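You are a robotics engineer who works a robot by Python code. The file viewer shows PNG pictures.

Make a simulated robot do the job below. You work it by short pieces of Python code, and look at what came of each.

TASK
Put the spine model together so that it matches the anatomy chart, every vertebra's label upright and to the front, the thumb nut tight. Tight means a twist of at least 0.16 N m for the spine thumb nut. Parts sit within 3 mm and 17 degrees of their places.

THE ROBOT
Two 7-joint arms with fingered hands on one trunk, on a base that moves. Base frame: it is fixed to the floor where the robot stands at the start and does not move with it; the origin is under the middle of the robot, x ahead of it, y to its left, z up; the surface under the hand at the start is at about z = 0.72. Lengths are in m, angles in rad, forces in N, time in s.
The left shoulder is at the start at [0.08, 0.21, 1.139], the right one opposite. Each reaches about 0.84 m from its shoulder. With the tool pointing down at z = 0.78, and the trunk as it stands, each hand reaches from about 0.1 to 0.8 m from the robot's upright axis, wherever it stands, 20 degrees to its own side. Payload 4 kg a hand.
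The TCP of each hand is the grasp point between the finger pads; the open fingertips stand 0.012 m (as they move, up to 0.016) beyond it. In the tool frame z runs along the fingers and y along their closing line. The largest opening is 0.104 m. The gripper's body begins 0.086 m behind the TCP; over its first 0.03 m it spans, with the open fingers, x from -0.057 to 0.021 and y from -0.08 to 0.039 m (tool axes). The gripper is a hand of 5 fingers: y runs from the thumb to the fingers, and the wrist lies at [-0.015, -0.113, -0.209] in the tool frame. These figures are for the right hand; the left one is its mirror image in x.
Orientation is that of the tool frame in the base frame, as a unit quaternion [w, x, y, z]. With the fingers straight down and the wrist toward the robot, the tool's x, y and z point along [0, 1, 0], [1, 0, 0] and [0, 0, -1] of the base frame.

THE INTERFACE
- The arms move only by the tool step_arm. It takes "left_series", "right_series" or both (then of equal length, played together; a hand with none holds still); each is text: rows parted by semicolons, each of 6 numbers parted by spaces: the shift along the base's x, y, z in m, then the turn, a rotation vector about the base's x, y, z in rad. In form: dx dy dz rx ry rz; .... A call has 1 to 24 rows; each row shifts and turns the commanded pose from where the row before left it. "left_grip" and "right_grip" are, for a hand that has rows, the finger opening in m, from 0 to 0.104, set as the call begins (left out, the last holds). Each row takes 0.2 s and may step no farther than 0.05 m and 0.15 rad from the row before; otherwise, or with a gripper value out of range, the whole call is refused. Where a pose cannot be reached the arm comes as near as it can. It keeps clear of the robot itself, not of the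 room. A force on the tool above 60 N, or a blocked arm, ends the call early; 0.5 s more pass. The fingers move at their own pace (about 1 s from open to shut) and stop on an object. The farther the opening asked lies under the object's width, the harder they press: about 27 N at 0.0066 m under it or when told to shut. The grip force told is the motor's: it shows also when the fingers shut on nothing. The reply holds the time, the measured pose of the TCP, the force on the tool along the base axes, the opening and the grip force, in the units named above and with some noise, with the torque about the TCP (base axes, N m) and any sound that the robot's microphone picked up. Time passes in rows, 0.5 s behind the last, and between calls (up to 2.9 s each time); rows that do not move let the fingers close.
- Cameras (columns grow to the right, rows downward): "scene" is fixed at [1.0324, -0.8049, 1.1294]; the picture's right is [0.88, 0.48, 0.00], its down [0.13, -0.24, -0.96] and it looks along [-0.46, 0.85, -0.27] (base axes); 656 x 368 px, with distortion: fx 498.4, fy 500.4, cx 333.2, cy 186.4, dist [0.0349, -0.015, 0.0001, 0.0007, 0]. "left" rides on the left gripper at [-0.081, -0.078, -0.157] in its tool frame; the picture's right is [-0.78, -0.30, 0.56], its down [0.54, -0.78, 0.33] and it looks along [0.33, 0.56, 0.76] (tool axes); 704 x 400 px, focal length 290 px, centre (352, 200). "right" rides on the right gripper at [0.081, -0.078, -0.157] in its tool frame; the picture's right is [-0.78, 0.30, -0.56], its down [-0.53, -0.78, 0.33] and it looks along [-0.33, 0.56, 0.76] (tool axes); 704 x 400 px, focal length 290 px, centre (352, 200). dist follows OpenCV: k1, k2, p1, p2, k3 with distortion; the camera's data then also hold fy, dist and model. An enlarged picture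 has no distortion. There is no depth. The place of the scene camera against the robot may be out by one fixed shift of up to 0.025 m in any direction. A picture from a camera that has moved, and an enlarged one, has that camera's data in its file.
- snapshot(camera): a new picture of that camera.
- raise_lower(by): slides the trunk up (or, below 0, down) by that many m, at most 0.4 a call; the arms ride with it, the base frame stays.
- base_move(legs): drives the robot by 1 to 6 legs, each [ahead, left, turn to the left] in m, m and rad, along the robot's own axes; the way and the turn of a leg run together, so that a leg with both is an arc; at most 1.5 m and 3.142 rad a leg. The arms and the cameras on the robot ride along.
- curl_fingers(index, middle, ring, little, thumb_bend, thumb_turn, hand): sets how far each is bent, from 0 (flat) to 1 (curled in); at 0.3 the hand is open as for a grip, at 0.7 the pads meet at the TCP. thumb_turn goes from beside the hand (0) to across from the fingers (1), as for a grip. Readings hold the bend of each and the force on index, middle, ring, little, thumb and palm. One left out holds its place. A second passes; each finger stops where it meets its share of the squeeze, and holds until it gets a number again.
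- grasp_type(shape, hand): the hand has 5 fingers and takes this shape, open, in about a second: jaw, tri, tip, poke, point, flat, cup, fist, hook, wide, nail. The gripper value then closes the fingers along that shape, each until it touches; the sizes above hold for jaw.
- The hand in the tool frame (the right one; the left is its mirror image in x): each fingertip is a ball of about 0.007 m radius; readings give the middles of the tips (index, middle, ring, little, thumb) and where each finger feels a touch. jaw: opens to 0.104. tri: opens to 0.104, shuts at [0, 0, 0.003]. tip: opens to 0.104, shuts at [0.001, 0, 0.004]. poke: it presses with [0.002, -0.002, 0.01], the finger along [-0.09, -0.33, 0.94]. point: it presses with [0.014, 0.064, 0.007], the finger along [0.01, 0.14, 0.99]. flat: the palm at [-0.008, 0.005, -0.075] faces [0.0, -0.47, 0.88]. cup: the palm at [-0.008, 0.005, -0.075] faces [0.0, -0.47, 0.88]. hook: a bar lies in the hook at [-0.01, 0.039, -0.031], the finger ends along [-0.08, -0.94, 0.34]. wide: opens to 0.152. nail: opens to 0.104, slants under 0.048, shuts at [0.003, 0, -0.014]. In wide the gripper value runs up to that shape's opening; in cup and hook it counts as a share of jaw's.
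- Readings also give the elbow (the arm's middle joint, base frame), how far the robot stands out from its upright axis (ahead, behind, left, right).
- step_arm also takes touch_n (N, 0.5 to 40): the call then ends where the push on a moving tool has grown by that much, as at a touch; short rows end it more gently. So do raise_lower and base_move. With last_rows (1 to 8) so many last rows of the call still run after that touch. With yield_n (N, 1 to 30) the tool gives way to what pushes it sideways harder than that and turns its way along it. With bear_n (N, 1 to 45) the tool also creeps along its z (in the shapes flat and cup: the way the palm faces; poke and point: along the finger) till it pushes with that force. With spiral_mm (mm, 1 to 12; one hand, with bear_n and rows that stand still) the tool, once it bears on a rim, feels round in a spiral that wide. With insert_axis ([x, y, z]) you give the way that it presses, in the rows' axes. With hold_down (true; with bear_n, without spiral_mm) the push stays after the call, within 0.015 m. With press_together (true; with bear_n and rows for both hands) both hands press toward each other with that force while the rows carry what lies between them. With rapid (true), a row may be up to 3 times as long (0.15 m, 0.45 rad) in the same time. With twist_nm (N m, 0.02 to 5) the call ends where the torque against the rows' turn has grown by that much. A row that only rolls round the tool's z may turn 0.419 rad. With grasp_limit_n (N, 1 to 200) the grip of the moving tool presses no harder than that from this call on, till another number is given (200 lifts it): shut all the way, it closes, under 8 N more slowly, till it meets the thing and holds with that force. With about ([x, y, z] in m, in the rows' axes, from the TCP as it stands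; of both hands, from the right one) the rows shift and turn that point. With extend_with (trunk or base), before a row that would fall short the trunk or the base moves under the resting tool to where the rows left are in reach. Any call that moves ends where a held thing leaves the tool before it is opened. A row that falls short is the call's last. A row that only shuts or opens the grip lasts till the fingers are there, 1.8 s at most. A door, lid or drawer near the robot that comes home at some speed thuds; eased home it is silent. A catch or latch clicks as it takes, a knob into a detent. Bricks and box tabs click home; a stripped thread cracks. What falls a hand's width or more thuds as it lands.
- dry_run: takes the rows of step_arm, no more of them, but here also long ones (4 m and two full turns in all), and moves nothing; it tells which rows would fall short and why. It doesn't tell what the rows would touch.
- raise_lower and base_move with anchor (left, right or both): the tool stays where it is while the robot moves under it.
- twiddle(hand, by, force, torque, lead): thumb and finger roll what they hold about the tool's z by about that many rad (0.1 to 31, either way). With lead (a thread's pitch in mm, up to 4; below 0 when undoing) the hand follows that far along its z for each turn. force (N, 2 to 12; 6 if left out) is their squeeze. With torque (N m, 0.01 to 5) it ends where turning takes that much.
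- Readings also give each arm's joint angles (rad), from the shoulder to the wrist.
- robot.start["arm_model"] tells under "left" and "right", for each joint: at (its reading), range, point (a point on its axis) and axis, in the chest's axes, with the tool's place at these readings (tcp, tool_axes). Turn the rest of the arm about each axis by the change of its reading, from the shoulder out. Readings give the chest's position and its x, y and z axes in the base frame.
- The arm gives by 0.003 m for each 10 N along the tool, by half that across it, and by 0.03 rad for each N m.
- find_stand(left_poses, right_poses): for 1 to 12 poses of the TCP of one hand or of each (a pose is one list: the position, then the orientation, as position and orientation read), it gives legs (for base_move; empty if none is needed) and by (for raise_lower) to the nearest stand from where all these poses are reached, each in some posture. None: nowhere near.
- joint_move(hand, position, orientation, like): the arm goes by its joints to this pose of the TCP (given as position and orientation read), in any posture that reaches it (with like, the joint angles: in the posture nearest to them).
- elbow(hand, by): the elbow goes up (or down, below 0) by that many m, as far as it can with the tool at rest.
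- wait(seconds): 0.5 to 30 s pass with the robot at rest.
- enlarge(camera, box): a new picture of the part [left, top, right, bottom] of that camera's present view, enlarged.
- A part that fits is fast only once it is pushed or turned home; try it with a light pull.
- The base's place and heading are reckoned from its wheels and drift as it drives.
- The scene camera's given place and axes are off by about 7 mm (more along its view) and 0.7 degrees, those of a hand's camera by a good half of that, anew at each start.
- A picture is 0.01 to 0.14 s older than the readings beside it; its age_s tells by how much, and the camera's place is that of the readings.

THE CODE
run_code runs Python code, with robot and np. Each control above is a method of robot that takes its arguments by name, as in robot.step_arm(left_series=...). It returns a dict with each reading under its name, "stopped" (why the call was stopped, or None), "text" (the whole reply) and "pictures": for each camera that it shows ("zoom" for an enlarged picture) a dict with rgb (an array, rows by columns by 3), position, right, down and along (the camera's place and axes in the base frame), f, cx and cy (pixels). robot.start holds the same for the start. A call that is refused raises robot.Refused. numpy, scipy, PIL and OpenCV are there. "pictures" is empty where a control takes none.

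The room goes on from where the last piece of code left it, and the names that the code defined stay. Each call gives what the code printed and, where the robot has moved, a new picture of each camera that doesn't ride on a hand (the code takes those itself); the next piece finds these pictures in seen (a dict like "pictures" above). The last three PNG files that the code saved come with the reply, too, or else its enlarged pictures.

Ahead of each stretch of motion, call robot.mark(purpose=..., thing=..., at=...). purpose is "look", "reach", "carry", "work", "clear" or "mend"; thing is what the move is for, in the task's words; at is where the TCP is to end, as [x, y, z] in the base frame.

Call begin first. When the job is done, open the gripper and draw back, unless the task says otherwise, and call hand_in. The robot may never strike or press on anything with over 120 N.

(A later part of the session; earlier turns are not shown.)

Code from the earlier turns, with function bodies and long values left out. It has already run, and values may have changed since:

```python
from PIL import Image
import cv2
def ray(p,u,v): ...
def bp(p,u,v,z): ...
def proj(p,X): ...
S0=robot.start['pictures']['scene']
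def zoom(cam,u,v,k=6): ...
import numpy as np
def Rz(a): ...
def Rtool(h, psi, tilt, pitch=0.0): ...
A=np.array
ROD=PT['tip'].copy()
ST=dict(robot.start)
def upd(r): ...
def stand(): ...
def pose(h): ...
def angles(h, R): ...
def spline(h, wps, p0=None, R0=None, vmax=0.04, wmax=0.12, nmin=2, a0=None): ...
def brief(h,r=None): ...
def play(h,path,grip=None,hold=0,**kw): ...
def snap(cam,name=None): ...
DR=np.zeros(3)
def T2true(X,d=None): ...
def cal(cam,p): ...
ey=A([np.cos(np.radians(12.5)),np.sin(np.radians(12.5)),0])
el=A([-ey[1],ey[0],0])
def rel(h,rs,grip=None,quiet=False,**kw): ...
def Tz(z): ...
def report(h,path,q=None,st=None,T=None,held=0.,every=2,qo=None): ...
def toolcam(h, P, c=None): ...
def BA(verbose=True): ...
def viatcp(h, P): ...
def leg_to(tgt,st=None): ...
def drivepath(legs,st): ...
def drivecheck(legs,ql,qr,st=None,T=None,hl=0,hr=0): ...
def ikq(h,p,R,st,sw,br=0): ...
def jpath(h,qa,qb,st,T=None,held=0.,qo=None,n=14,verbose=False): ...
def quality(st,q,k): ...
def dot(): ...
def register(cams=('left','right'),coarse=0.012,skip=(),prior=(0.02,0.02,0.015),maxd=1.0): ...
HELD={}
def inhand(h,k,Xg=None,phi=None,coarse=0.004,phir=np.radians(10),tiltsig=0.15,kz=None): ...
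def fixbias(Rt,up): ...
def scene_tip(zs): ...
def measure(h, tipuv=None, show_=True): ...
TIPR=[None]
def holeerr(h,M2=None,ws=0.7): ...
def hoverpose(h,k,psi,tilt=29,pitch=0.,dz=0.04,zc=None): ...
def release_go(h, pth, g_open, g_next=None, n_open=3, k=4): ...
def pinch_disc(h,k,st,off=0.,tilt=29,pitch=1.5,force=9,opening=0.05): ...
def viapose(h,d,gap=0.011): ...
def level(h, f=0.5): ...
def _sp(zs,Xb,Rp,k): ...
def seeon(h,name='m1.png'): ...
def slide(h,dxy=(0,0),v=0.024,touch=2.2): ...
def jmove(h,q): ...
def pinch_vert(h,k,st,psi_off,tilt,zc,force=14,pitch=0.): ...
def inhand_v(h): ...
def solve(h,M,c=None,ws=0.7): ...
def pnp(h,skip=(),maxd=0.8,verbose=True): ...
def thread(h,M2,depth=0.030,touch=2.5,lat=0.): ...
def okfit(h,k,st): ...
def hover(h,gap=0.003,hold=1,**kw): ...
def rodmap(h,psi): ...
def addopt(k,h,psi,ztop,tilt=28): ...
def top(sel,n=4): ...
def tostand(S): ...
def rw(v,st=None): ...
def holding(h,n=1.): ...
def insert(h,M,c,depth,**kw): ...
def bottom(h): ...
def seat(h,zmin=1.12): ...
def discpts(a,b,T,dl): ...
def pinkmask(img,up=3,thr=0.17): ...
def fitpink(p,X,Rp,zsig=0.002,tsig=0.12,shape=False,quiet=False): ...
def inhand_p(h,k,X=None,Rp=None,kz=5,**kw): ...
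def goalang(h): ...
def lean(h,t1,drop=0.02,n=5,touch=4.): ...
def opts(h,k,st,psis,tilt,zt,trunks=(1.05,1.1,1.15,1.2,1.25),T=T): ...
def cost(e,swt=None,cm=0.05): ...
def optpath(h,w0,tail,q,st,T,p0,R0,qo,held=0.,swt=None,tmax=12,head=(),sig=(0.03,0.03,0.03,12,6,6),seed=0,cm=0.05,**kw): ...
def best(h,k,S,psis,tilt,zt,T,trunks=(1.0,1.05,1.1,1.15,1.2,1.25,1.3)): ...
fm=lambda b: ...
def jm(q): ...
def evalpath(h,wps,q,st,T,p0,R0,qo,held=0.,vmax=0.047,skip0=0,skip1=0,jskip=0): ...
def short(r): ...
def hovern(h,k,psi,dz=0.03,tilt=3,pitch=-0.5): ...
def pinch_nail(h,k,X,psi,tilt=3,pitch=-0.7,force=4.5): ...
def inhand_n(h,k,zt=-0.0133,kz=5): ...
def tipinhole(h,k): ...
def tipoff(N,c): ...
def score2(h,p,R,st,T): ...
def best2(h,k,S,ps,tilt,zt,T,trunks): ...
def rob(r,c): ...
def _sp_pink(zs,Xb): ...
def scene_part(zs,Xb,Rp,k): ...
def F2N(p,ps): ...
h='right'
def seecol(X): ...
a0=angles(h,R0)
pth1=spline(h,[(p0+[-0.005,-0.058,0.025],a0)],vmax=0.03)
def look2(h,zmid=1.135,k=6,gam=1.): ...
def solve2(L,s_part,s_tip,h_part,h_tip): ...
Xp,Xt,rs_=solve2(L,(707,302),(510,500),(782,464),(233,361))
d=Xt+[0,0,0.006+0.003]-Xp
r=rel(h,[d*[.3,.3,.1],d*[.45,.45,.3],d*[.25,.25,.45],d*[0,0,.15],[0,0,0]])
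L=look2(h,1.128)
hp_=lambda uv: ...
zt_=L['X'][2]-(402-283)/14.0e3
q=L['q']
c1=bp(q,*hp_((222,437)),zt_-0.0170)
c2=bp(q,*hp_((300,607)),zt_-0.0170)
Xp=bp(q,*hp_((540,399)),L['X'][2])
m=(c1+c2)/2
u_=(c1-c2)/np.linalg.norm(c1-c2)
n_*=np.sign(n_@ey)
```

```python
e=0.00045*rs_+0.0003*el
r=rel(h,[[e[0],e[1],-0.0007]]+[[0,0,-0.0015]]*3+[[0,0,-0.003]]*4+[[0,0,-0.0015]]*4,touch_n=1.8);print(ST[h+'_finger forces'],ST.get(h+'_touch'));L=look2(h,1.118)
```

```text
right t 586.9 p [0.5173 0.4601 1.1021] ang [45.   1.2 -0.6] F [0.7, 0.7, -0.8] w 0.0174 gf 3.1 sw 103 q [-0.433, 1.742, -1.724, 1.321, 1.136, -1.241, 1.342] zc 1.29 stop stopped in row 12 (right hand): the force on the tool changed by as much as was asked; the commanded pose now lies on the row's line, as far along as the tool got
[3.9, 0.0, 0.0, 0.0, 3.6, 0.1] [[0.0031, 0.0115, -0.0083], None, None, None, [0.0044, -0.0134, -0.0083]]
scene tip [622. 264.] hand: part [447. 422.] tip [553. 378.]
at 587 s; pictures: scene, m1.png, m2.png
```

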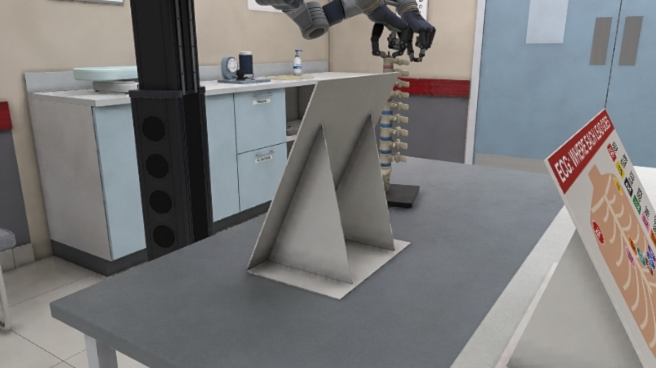

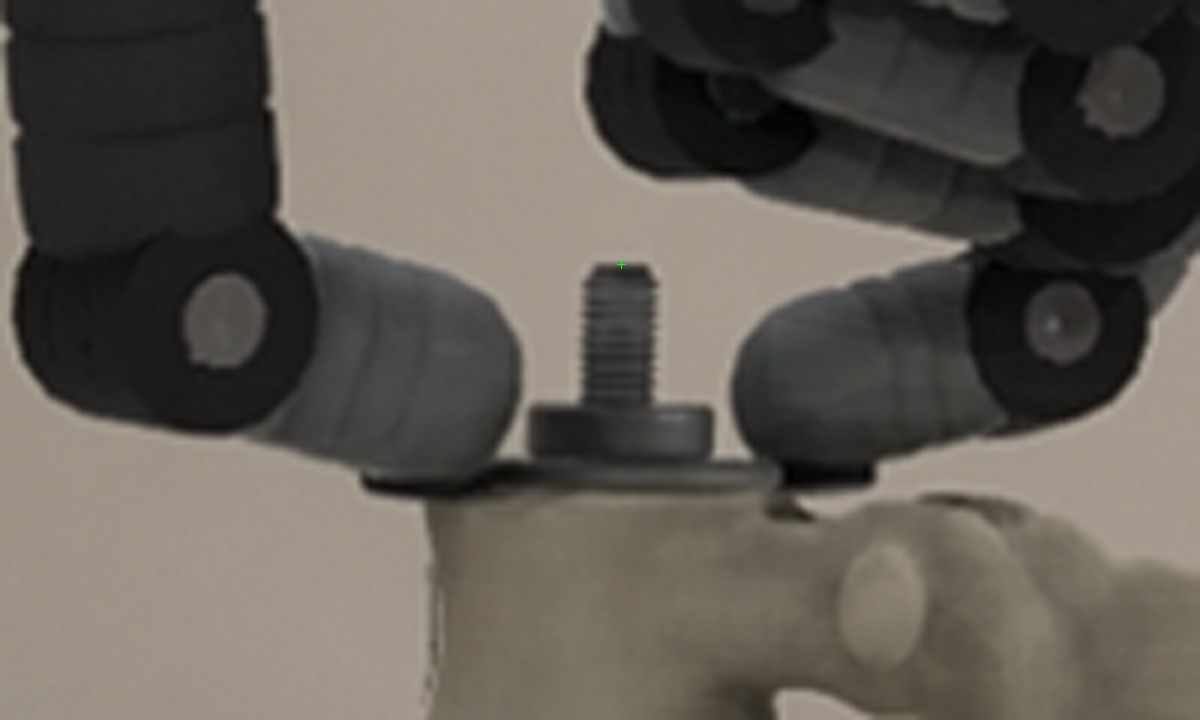

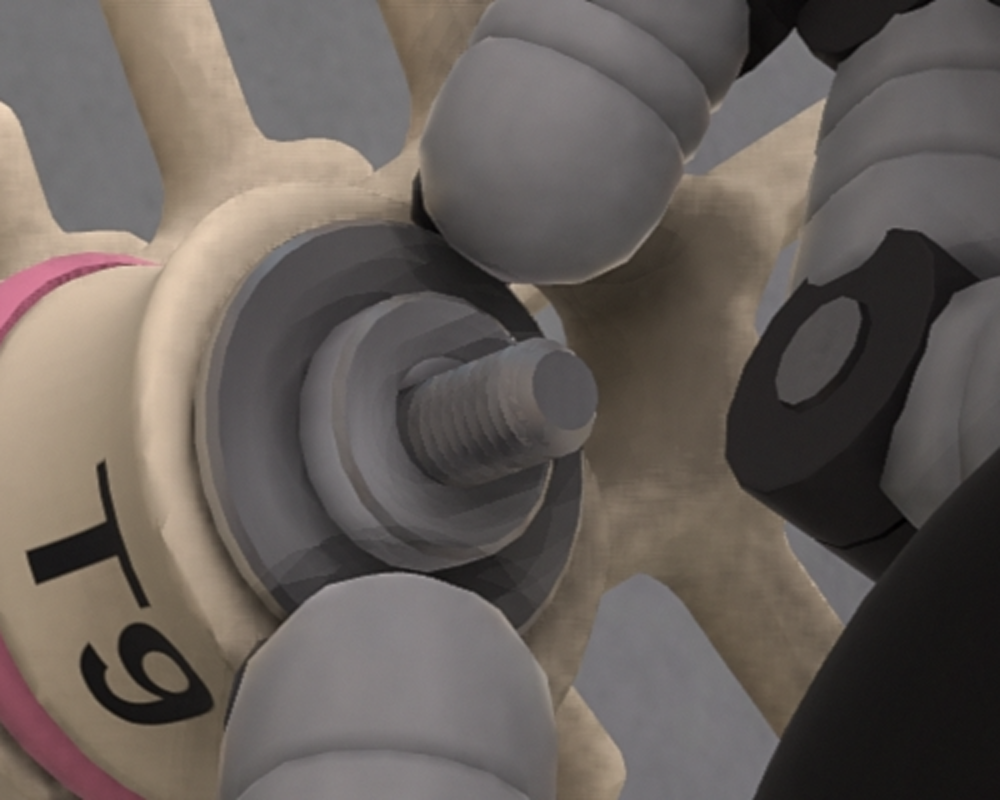

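```python
T=Tz(1.113);s0=stand();pr0,Rr0=pose('right');ar0=angles('right',Rr0);brief('left');print(ST['left_finger forces'],ST.get('left_touch'))
pr=spline('right',[(pr0+[0,0,0.03],ar0),(pr0+[0.005,-0.04,0.05],ar0),(A([0.50,0.18,1.18]),(40,5,0))],vmax=0.04);Qr=report('right',pr,every=0,T=T)
a=snap('left');pl0,Rl0=pose('left');X=pl0+Rl0@HELD['left']['t'];v=proj(viatcp('left',a),X)[0];zn=zoom('left',v[0],v[1],6);qn=viatcp('left',zn)
Image.fromarray(np.clip((np.asarray(zn['rgb'])/255.)**0.6*330,0,255).astype(np.uint8)).save('m1.png')
for ps in (-30,-15):
    Rv=Rtool('left',ps,0,0);vp=A([0.515,0.461,1.1245])+[0,0,0.0142+0.010]+0.026*Rv[:,0]*[1,1,0]-Rv@HELD['left']['t'];va=(ps,0,0)
    pl=spline('left',[(vp+[0.0,0.08,0.008],va),(vp,va)],vmax=0.04);Ql=report('left',pl,every=2,qo=Qr[-1],T=T,held=0.02)
    Q2=report('left',[(vp-0.026*Rv[:,0]-[0,0,0.02],Rtool('left',ps-d,0,0)) for d in range(0,91,10)],q=Ql[-1],every=3,qo=Qr[-1],T=T)
```

```text
left t 586.9 p [0.507  0.7263 1.1016] ang [-30.3   0.3  -0.3] F [1.0, -0.4, -0.7] w 0.023 gf 8.9 sw 59 q [1.426, 1.346, -1.082, 1.073, 1.737, -1.63, -1.143] zc 1.29 stop stopped in row 12 (right hand): the force on the tool changed by as much as was asked; the commanded pose now lies on the row's line, as far along as the tool got
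[8.3, 0.1, 0.0, 0.0, 8.3, 0.1] [[0.0004, 0.0139, 0.0041], None, None, None, [0.0013, -0.0134, 0.0032]]
rows 10 min clr arm,hand,fing-chart,fing-rod [0.187 0.04  0.149 0.004] jm 0.22 aa 0.07 end sw 90 [ 0.44  1.76 -1.11  2.31  1.39 -1.62  1.46]
 0 [0.51  0.713 1.11 ] [-30.   0.  -0.] sw   60 clr [0.259 0.162 0.514 0.162] jm 0.39 (6) err 0.000 aa 0.13
 2 [0.52  0.659 1.137] [-30.   0.  -0.] sw   60 clr [0.261 0.126 0.463 0.115] jm 0.41 (6) err 0.000 aa 0.13
 4 [0.527 0.593 1.154] [-30.   0.  -0.] sw   61 clr [0.25  0.097 0.401 0.063] jm 0.41 (1) err 0.000 aa 0.13
 6 [0.528 0.525 1.154] [-30.  -0.  -0.] sw   62 clr [0.227 0.081 0.337 0.026] jm 0.41 (1) err 0.000 aa 0.13
 8 [0.528 0.482 1.148] [-30.  -0.  -0.] sw   64 clr [0.208 0.07  0.296 0.011] jm 0.43 (1) err 0.000 aa 0.13
rows 9 min clr arm,hand,fing-chart,fing-rod [0.208 0.07  0.296 0.011] jm 0.39 aa 0.13 end sw 64 [ 1.43  1.34 -1.12  1.95  1.7  -1.46 -0.29]
 0 [0.515 0.46  1.128] [-30.  -0.  -0.] sw   64 clr [0.191 0.046 0.275 0.008] jm 0.39 (1) err 0.000 aa 0.13
 3 [0.515 0.46  1.128] [-60.  -0.  -0.] sw   62 clr [0.184 0.047 0.267 0.003] jm 0.40 (6) err 0.000 aa 0.13
 6 [0.515 0.46  1.128] [-90.  -0.  -0.] sw   68 clr [0.174 0.049 0.272 0.005] jm 0.22 (6) err 0.000 aa 0.13
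 9 [0.515 0.46  1.128] [-120.   -0.   -0.] sw   82 clr [0.174 0.05  0.267 0.012] jm 0.10 (6) err 0.000 aa 0.13
rows 10 min clr arm,hand,fing-chart,fing-rod [0.172 0.046 0.267 0.003] jm 0.10 aa 0.13 end sw 82 [ 1.04  1.56 -1.39  1.49  2.19 -1.91 -1.72]
 0 [0.509 0.712 1.111] [-28.   0.  -0.] sw   60 clr [0.26  0.161 0.514 0.162] jm 0.41 (6) err 0.000 aa 0.13
 2 [0.517 0.648 1.141] [-20.   0.  -0.] sw   60 clr [0.263 0.124 0.46  0.109] jm 0.36 (1) err 0.000 aa 0.13
 4 [0.522 0.572 1.155] [-15.   0.  -0.] sw   61 clr [0.244 0.094 0.391 0.048] jm 0.34 (1) err 0.000 aa 0.13
 6 [0.522 0.502 1.151] [-15.  -0.  -0.] sw   63 clr [0.217 0.075 0.324 0.021] jm 0.38 (1) err 0.000 aa 0.13
 7 [0.522 0.485 1.148] [-15.  -0.  -0.] sw   63 clr [0.21  0.07  0.307 0.009] jm 0.39 (1) err 0.000 aa 0.13
rows 8 min clr arm,hand,fing-chart,fing-rod [0.21  0.07  0.307 0.009] jm 0.34 aa 0.13 end sw 63 [ 1.48  1.32 -1.11  2.06  1.55 -1.45  0.01]
 0 [0.515 0.46  1.128] [-15.  -0.  -0.] sw   64 clr [0.193 0.046 0.282 0.008] jm 0.38 (4) err 0.000 aa 0.13
 3 [0.515 0.46  1.128] [-45.  -0.  -0.] sw   61 clr [0.186 0.047 0.269 0.005] jm 0.46 (1) err 0.000 aa 0.13
 6 [0.515 0.46  1.128] [-75.  -0.  -0.] sw   62 clr [0.177 0.048 0.268 0.003] jm 0.29 (6) err 0.000 aa 0.13
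 9 [0.515 0.46  1.128] [-105.   -0.   -0.] sw   74 clr [0.172 0.05  0.271 0.008] jm 0.15 (6) err 0.000 aa 0.13
rows 10 min clr arm,hand,fing-chart,fing-rod [0.172 0.046 0.267 0.002] jm 0.15 aa 0.13 end sw 74 [ 1.11  1.46 -1.28  1.55  2.12 -1.86 -1.48]
at 587 s; pictures: m1.png
```

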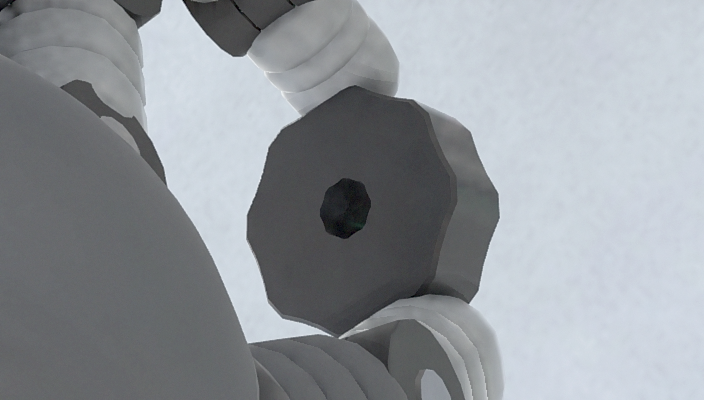

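```python
print(pose('right'), pose('left'))
print(HELD)
print(vp, va)
```

```text
(array([0.5173, 0.4601, 1.1021]), array([[-0.7067,  0.7075, -0.0079],
       [ 0.7072,  0.7066,  0.0227],
       [ 0.0217,  0.0105, -0.9997]])) (array([0.507 , 0.7263, 1.1016]), array([[ 0.5038,  0.8638,  0.0023],
       [ 0.8638, -0.5038, -0.0079],
       [-0.0057,  0.0059, -1.    ]]))
{'right': {'k': 'collar', 't': array([ 0.0028, -0.0019, -0.0137]), 'R': array([[-0.8039,  0.5941,  0.0284],
       [ 0.5945,  0.804 ,  0.0096],
       [-0.0172,  0.0246, -0.9996]])}, 'left': {'k': 'nut', 't': array([ 0.0013, -0.0002, -0.0011]), 'R': array([[ 0.8408,  0.5413,  0.0038],
       [ 0.5413, -0.8408,  0.0011],
       [ 0.0038,  0.0011, -1.    ]])}}
[0.5216 0.4848 1.1476] (-15, 0, 0)
at 587 s; pictures: none, as the robot has not moved
```

```python
Q=report('right',pr,every=3)
robot.mark(purpose='clear',thing='collar',at=[float(x) for x in pr[-1][0]])
r=release_go('right',pr,0.034)
print(short(r))
u=proj(cal('scene',S0),A([*ROD[:2],1.11]))[0];zs=zoom('scene',u[0],u[1],6)
Image.fromarray(zs['rgb']).resize((1312,736),Image.BICUBIC).save('a.png')
```

```text
0 [0.517 0.46  1.119] [45.  1. -1.] sw  103 clr [0.207 0.04  0.275 0.014] jm 0.39 (2) err 0.000 aa 0.09
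 3 [0.522 0.375 1.161] [45.  1. -1.] sw  101 clr [0.222 0.105 0.216 0.066] jm 0.31 (2) err 0.000 aa 0.07
 6 [0.515 0.263 1.177] [43.  3. -0.] sw   95 clr [0.206 0.167 0.159 0.161] jm 0.35 (2) err 0.000 aa 0.09
 9 [0.5  0.18 1.18] [40.  5.  0.] sw   90 clr [0.187 0.163 0.149 0.241] jm 0.22 (4) err 0.000 aa 0.13
rows 10 min clr arm,hand,fing-chart,fing-rod [0.187 0.04  0.149 0.014] jm 0.22 aa 0.07 end sw 90 [ 0.44  1.76 -1.11  2.31  1.39 -1.62  1.46]
right t 590.8 p [0.4984 0.1781 1.1802] ang [39.9  5.1 -0.1] F [-0.2, -0.1, -0.4] w 0.0339 gf 0.1 sw 98 q [0.468, 1.874, -1.148, 2.321, 1.438, -1.52, 1.513] zc 1.2901 stop None
False
at 591 s; pictures: scene, a.png
```

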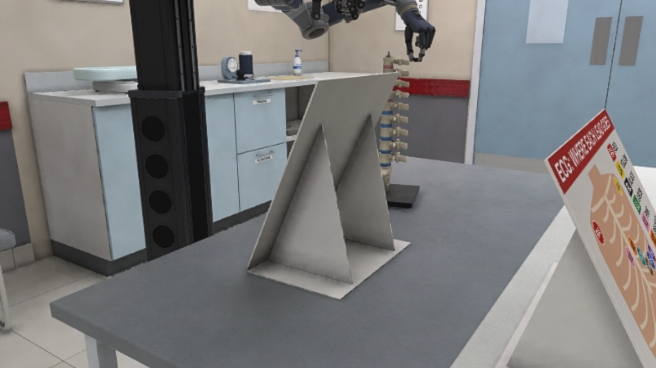

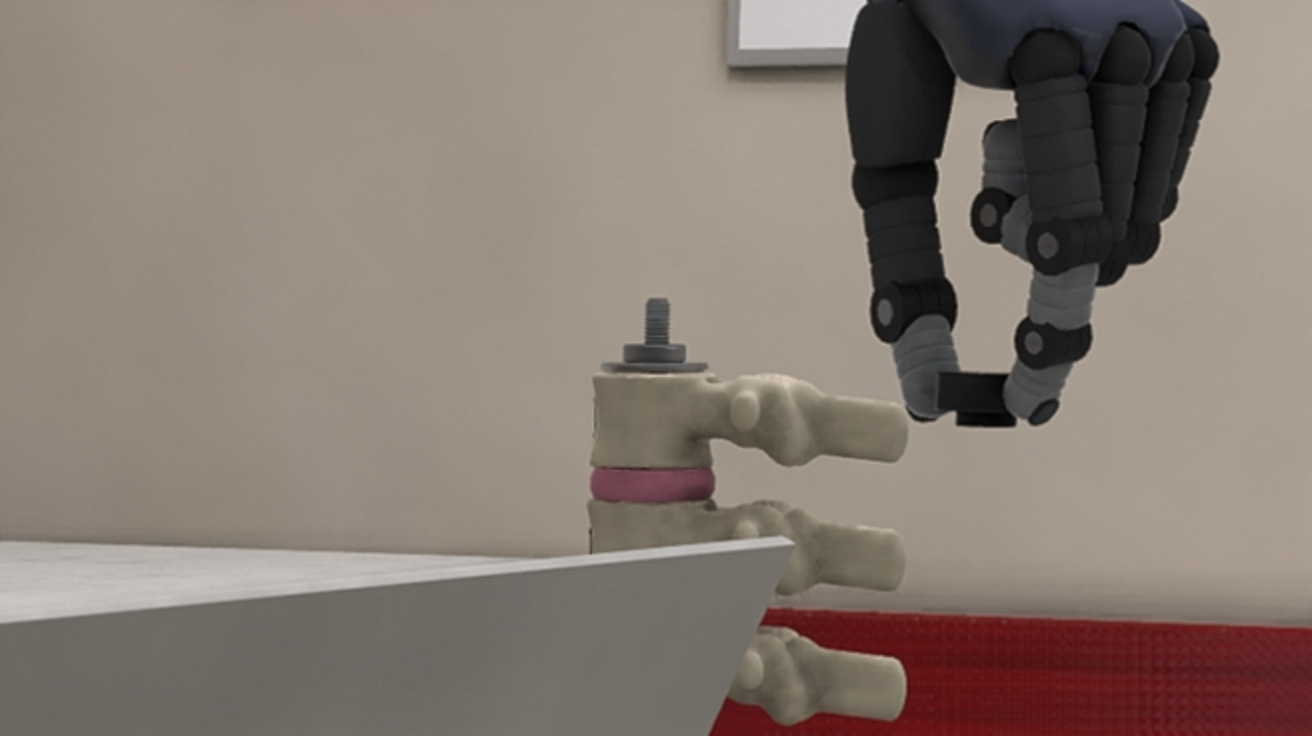

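```python
print(TIPR)
pl=spline('left',[(vp+[0,0.08,0.008],va),(vp,va)])
Q=report('left',pl,every=2)
print(ST['left_finger forces'])
```

```text
[array([0.5135, 0.4606, 1.126 ])]
 0 [0.509 0.711 1.111] [-28.   0.  -0.] sw   60 clr [0.266 0.165 0.514 0.164] jm 0.41 (6) err 0.000 aa 0.12
 2 [0.517 0.648 1.141] [-20.   0.  -0.] sw   60 clr [0.27  0.131 0.459 0.114] jm 0.36 (1) err 0.000 aa 0.12
 4 [0.522 0.572 1.155] [-15.   0.  -0.] sw   61 clr [0.245 0.105 0.391 0.066] jm 0.34 (1) err 0.000 aa 0.12
 6 [0.522 0.502 1.151] [-15.  -0.  -0.] sw   63 clr [0.217 0.074 0.324 0.035] jm 0.38 (1) err 0.000 aa 0.12
 7 [0.522 0.485 1.148] [-15.  -0.  -0.] sw   63 clr [0.21  0.07  0.307 0.022] jm 0.39 (1) err 0.000 aa 0.12
rows 8 min clr arm,hand,fing-chart,fing-rod [0.21  0.07  0.307 0.022] jm 0.34 aa 0.12 end sw 63 [ 1.48  1.32 -1.11  2.06  1.55 -1.45  0.01]
[7.5, 0.0, 0.0, 0.1, 7.6, 0.0]
at 591 s; pictures: none, as the robot has not moved
```

```python
robot.mark(purpose='carry',thing='spine thumb nut',at=[0.5135,0.4606,1.136])
r=play('left',pl)
print(short(r),holding('left'))
L=look2('left',1.135,gam=0.6)
```

```text
left t 592.8 p [0.5209 0.4844 1.1468] ang [-15.   -0.1   0.1] F [-0.6, -0.7, -1.3] w 0.0221 gf 8.9 sw 65 q [1.517, 1.342, -1.124, 2.077, 1.574, -1.424, -0.002] zc 1.2912 stop None
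False True
scene tip [508. 501.] hand: part [213. 467.] tip [787. 333.]
at 593 s; pictures: scene, m1.png, m2.png
```

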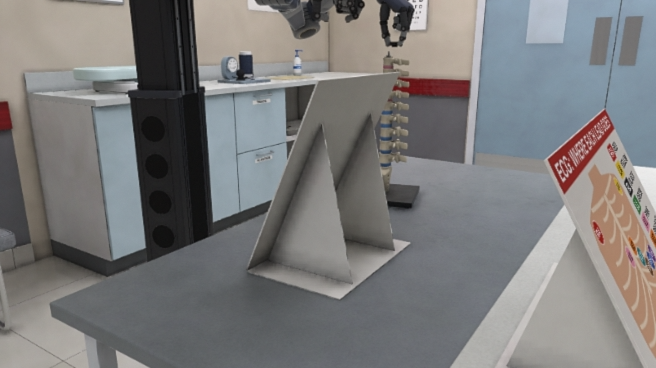

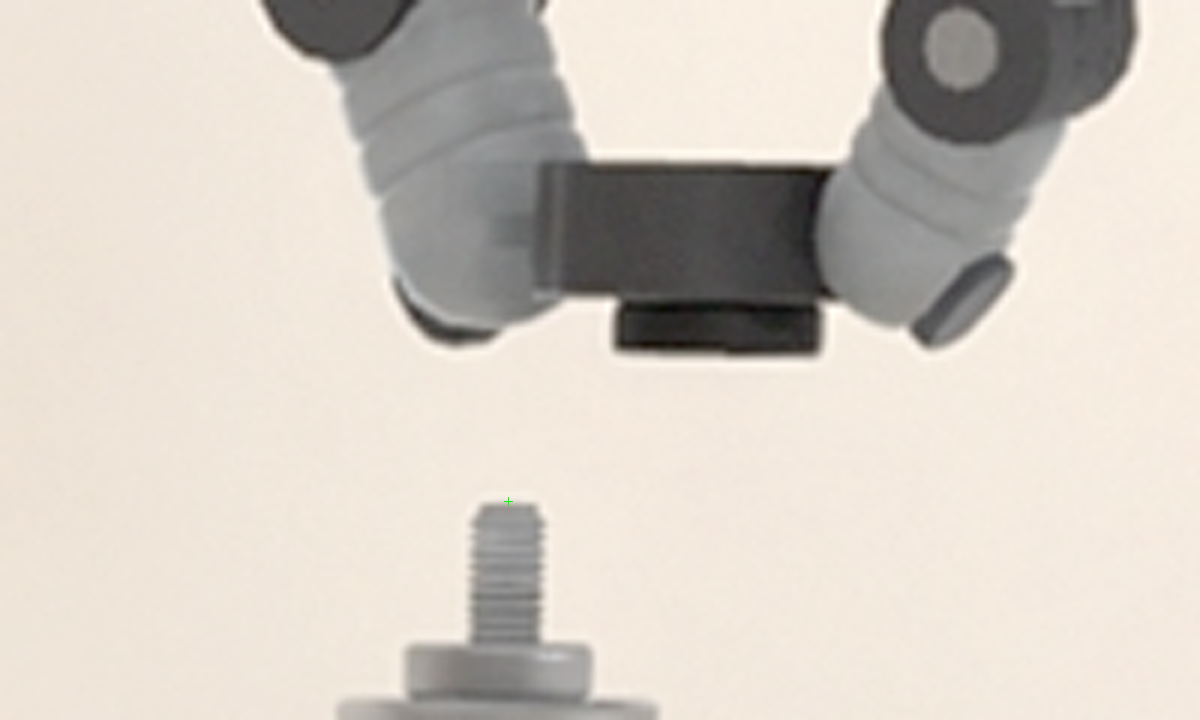

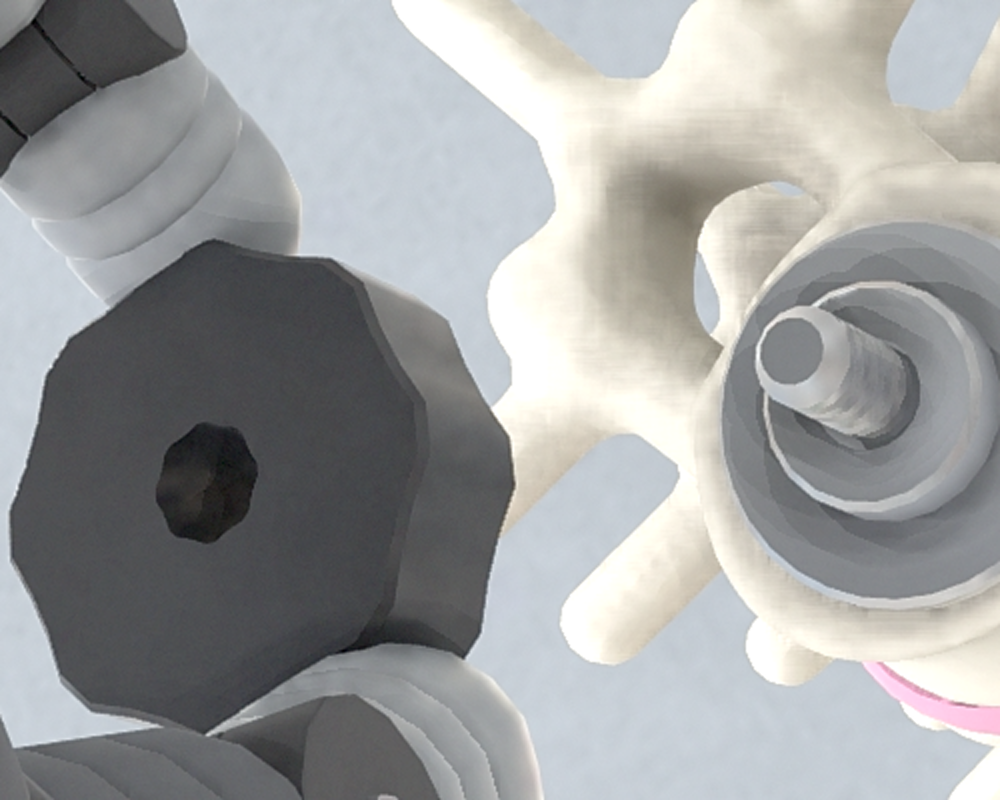

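```python
Xp,Xt,rs_=solve2(L,(719,164),(508,503),(207,483),(792,351))
print(Xp,Xt,(Xt-Xp)*1e3)
p,R=pose('left');print(R[:,2])
```

```text
dz 24.22 ds 14.92 hand says 15.57 tip [0.5136 0.4615 1.1237] part in tool [ 0.002  -0.0008 -0.0011]
[0.5206 0.4865 1.1479] [0.514  0.4616 1.1237] [ -6.601  -24.8863 -24.2203]
[-0.0012  0.0016 -1.    ]
at 593 s; pictures: none, as the robot has not moved
```

```python
d=(Xt-Xp).copy();d[2]=-0.0075
r=rel('left',[d*[.3,.3,.1],d*[.45,.45,.4],d*[.25,.25,.5]])
print(holding('left'))
L=look2('left',1.13,gam=0.6)
```

```text
left t 593.8 p [0.5145 0.4598 1.1381] ang [-15.   -0.1   0.1] F [-0.3, 0.5, -0.5] w 0.0221 gf 9.5 sw 65 q [1.513, 1.323, -1.147, 2.162, 1.536, -1.415, 0.082] zc 1.2911 stop None
True
scene tip [606. 431.] hand: part [427. 368.] tip [573. 433.]
at 594 s; pictures: scene, m1.png, m2.png
```

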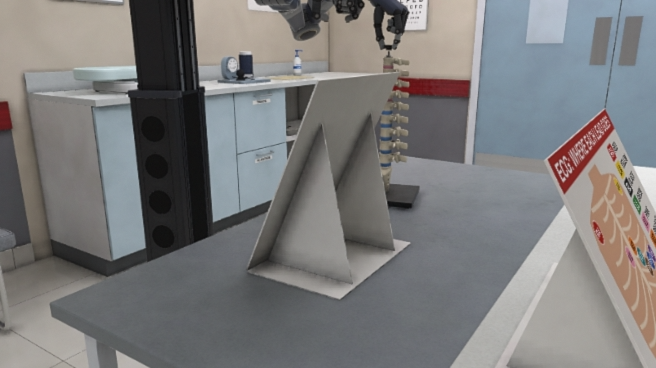

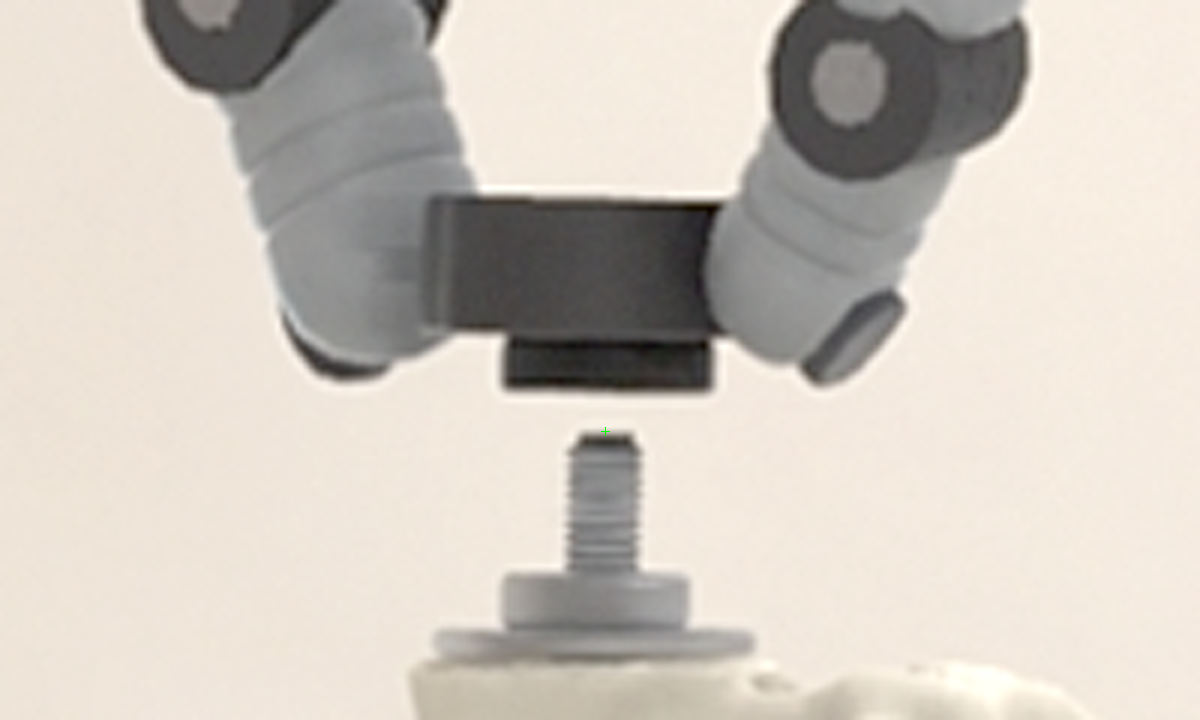

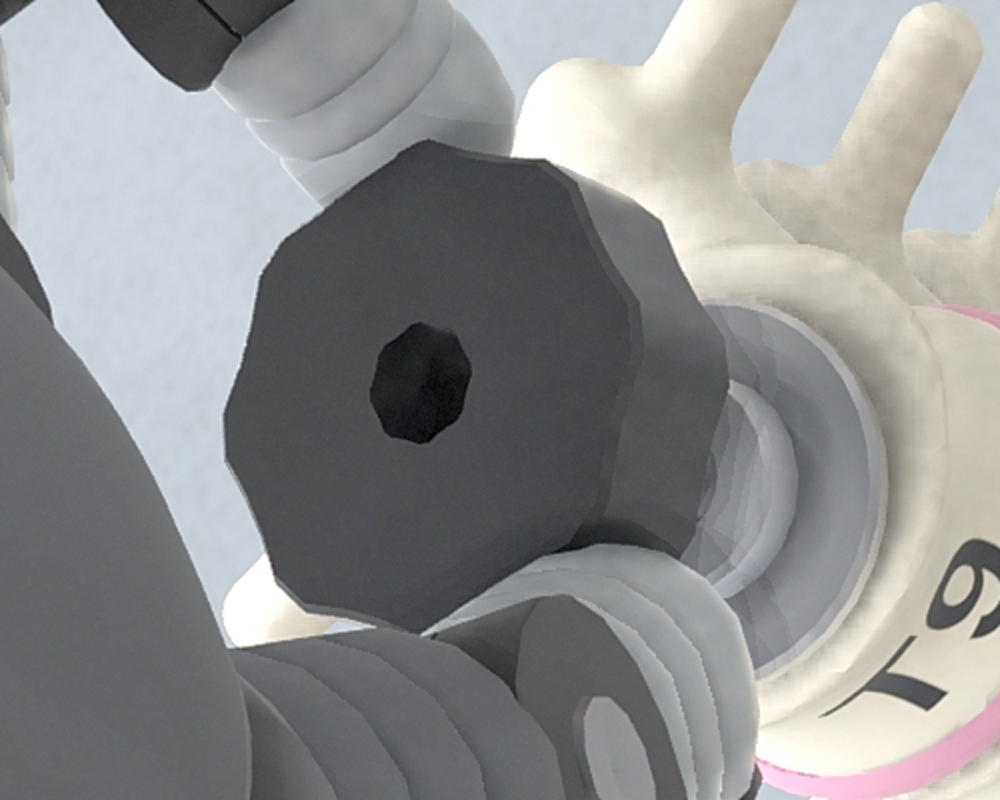

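```python
p0=pose('left')[0]
r=rel('left',[[0,0,-0.001]]*3+[[0,0,-0.0006]]*7,touch_n=2)
print(r['text'])
print((pose('left')[0]-p0)*1e3,holding('left'))
L=look2('left',1.125,gam=0.6)
```

```text
left t 596.1 p [0.5142 0.4594 1.1321] ang [-15.   -0.1   0.1] F [0.9, -0.5, 0.1] w 0.0233 gf 9.0 sw 65 q [1.518, 1.306, -1.168, 2.166, 1.513, -1.407, 0.073] zc 1.2911 stop None
time_s: 596.1
left_position: [0.5142, 0.4594, 1.1321]
left_orientation: [-0.001, 0.793, 0.609, 0.0]
left_ft_force: [0.9, -0.5, 0.1]
left_wrist_torque: [0.01, 0.01, -0.03]
left_width: 0.0233
left_grip_force: 9.0
left_shape: tip
left_bend: [0.62, 1.0, 1.0, 1.0, 0.61, 1.0]
left_finger forces: [8.2, 0.0, 0.0, 0.1, 8.3, 0.0]
left_fingertips: [[0.0008, 0.0167, 0.0029], [0.0083, -0.0027, -0.0589], [0.0249, -0.0037, -0.0655], [0.0375, -0.0059, -0.0701], [0.0006, -0.0203, 0.0028]]
left_touch: [[0.0003, 0.0127, 0.0034], -, -, -, [-0.0001, -0.0143, 0.0034]]
left_joint angles: [1.518, 1.306, -1.168, 2.166, 1.513, -1.407, 0.073]
left_elbow: [0.1624, 0.6088, 1.2038]
right_position: [0.4997, 0.1795, 1.1784]
right_orientation: [-0.039, 0.423, 0.905, 0.018]
right_ft_force: [-0.6, 0.6, -0.1]
right_wrist_torque: [0.0, -0.01, 0.0]
right_width: 0.0339
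right_grip_force: 0.0
right_shape: nail
right_bend: [0.68, 0.93, 0.95, 0.96, 0.49, 1.0]
right_finger forces: [0.1, 0.0, 0.1, 0.0, 0.1, 0.1]
right_fingertips: [[0.0019, 0.0247, -0.013], [-0.0089, -0.0035, -0.0473], [-0.025, -0.0069, -0.055], [-0.0364, -0.008, -0.0621], [0.0018, -0.0252, -0.0147]]
right_joint angles: [0.466, 1.873, -1.154, 2.318, 1.436, -1.52, 1.508]
right_elbow: [0.6194, -0.1539, 1.3718]
left joints allow a turn about the tool's z of: [2.269, -1.571]
trunk travel left (down, up): [-0.667, 0.173]
robot x, y, heading: [0.2082, 0.1088, 0.25]
stands out: [0.432, 0.27, 0.571, 0.422]
chest position: [0.2145, 0.1104, 1.2911]
chest axes: [[0.9692, 0.2464, -0.0017], [-0.2464, 0.9692, -0.0008], [0.0015, 0.0012, 1.0]]
[-0.3 -0.4 -6. ] True
scene tip [610. 362.] hand: part [458. 376.] tip [542. 424.]
at 596 s; pictures: scene, m1.png, m2.png
```

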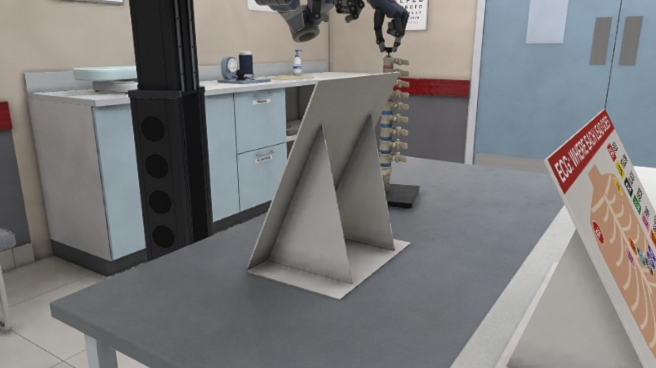

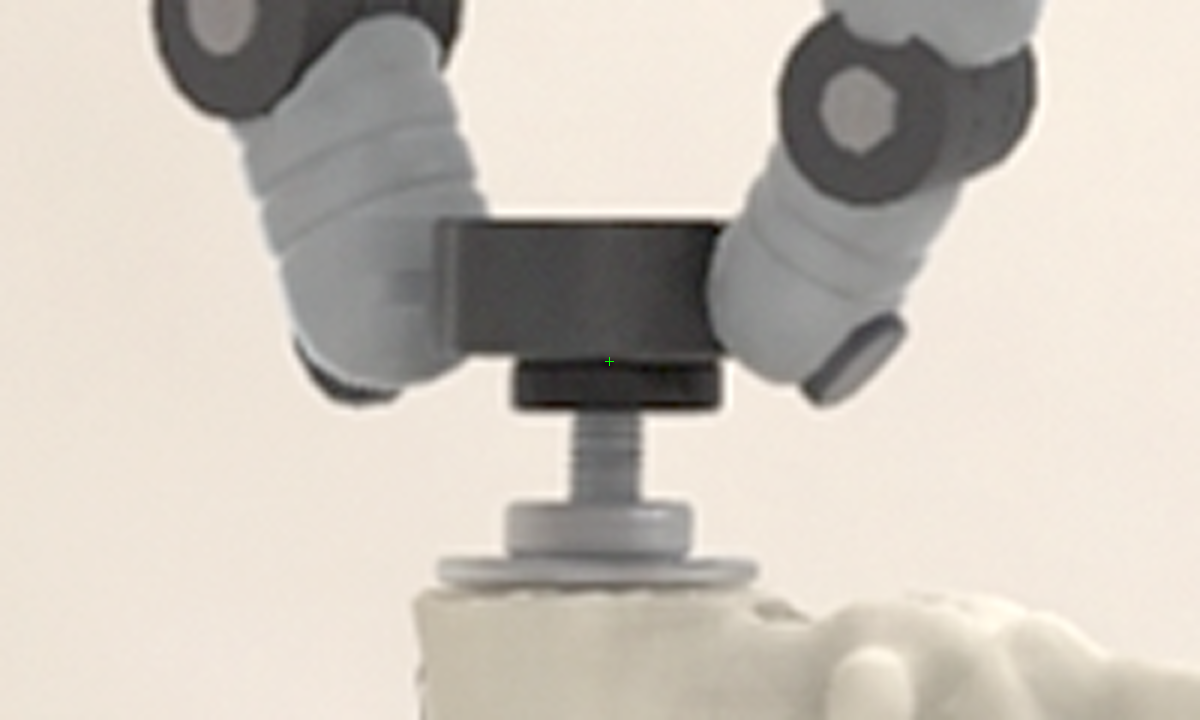

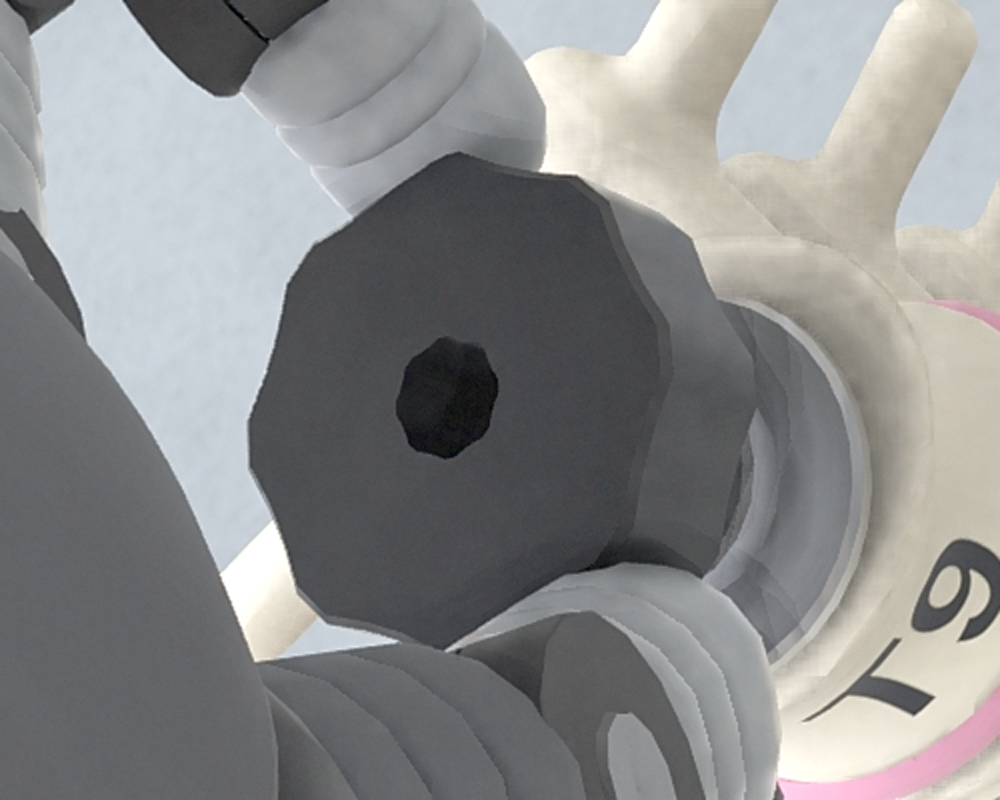

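```python
p0=pose('left')[0]
r=rel('left',[[-0.0001,-0.0001,-0.0005]]*3+[[0,0,-0.0005]]*3+[[0,0,0]]*3,touch_n=2)
print([l for l in r['text'].split('\n') if not l.startswith('right')][:14])
print((pose('left')[0]-p0)*1e3,holding('left'))
L=look2('left',1.125,gam=0.6)
```

```text
left t 597.8 p [0.5147 0.4591 1.1292] ang [-15.   -0.1   0.1] F [1.3, 0.9, 1.6] w 0.0233 gf 9.3 sw 65 q [1.524, 1.299, -1.175, 2.171, 1.508, -1.405, 0.072] zc 1.2912 stop stopped in row 6 (left hand): the force on the tool changed by as much as was asked; the commanded pose now lies on the row's line, as far along as the tool got
['time_s: 597.8', 'left_position: [0.5147, 0.4591, 1.1292]', 'left_orientation: [-0.001, 0.793, 0.609, 0.0]', 'left_ft_force: [1.3, 0.9, 1.6]', 'left_wrist_torque: [0.01, 0.0, -0.04]', 'left_width: 0.0233', 'left_grip_force: 9.3', 'left_shape: tip', 'left_bend: [0.62, 1.0, 1.0, 1.0, 0.61, 1.0]', 'left_finger forces: [8.3, 0.0, 0.0, 0.0, 8.3, 0.1]', 'left_fingertips: [[-0.0006, 0.0176, 0.0037], [0.0083, -0.0027, -0.0589], [0.0249, -0.0037, -0.0655], [0.0375, -0.0059, -0.0701], [0.0006, -0.0203, 0.0028]]', 'left_touch: [[0.0004, 0.0126, 0.004], -, -, -, [0.0002, -0.0131, 0.003]]', 'left_joint angles: [1.524, 1.299, -1.175, 2.171, 1.508, -1.405, 0.072]', 'left_elbow: [0.1613, 0.608, 1.2031]']
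[ 0.5 -0.3 -2.9] True
scene tip [608. 362.] hand: part [471. 376.] tip [529. 424.]
at 598 s; pictures: scene, m1.png, m2.png
```

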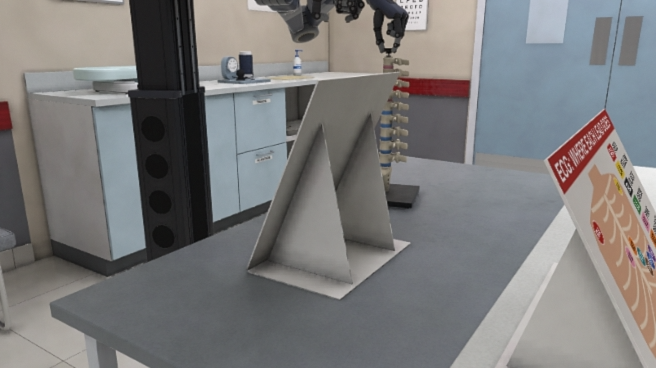

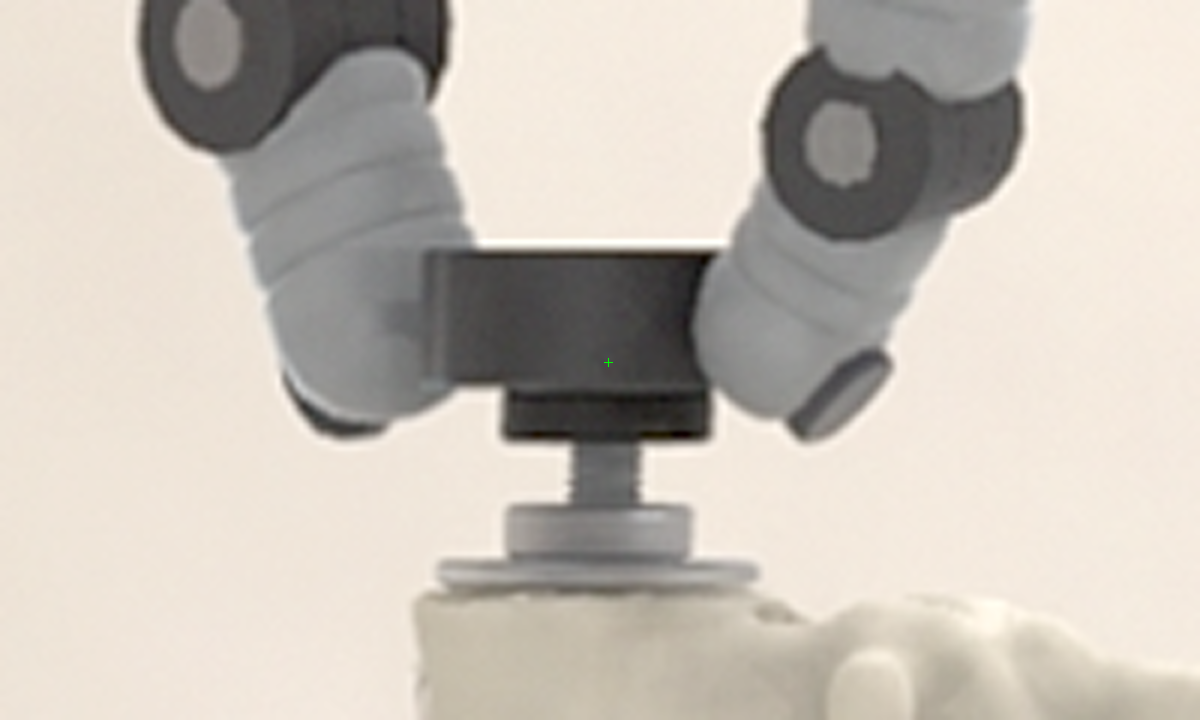

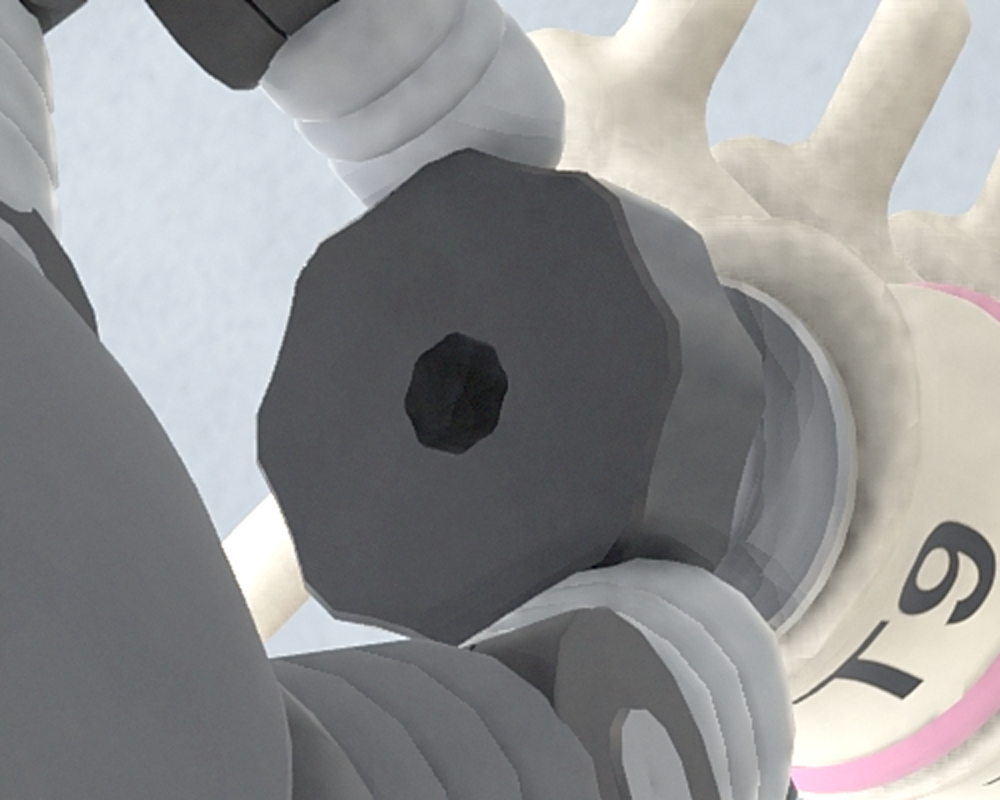

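```python
robot.mark(purpose='work',thing='spine thumb nut',at=[0.5145,0.4592,1.1245])
r=upd(robot.twiddle(hand='left',by=12.6,lead=0.8,torque=0.2,force=6))
print('\n'.join(l for l in r['text'].split('\n') if not l.startswith('right')))
L=look2('left',1.125,gam=0.6)
```

```text
time_s: 637.6
left_position: [0.5143, 0.4599, 1.1302]
left_orientation: [-0.001, 0.793, 0.609, 0.0]
left_ft_force: [0.5, -0.2, -0.4]
left_wrist_torque: [0.01, 0.0, -0.04]
left_width: 0.0317
left_grip_force: 0.0
left_shape: tip
left_bend: [0.58, 0.95, 0.98, 0.99, 0.58, 1.0]
left_finger forces: [0.0, 0.0, 0.0, 0.0, 0.0, 0.0]
left_fingertips: [[-0.0007, 0.0215, 0.0039], [0.0082, -0.0025, -0.0509], [0.0249, -0.0049, -0.0589], [0.0365, -0.0074, -0.0661], [-0.0002, -0.0241, 0.0031]]
left_joint angles: [1.524, 1.295, -1.178, 2.171, 1.503, -1.403, 0.068]
left_elbow: [0.1623, 0.6081, 1.201]
trunk travel left (down, up): [-0.666, 0.174]
robot x, y, heading: [0.2083, 0.1088, 0.25]
stands out: [0.432, 0.27, 0.57, 0.422]
chest position: [0.2146, 0.1103, 1.2911]
chest axes: [[0.9692, 0.2464, -0.0018], [-0.2464, 0.9692, -0.0007], [0.0016, 0.0012, 1.0]]
fingers rolled: 12.549
strokes: 20
scene tip [608. 362.] hand: part [463. 382.] tip [537. 419.]
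at 638 s; pictures: scene, m1.png, m2.png
```

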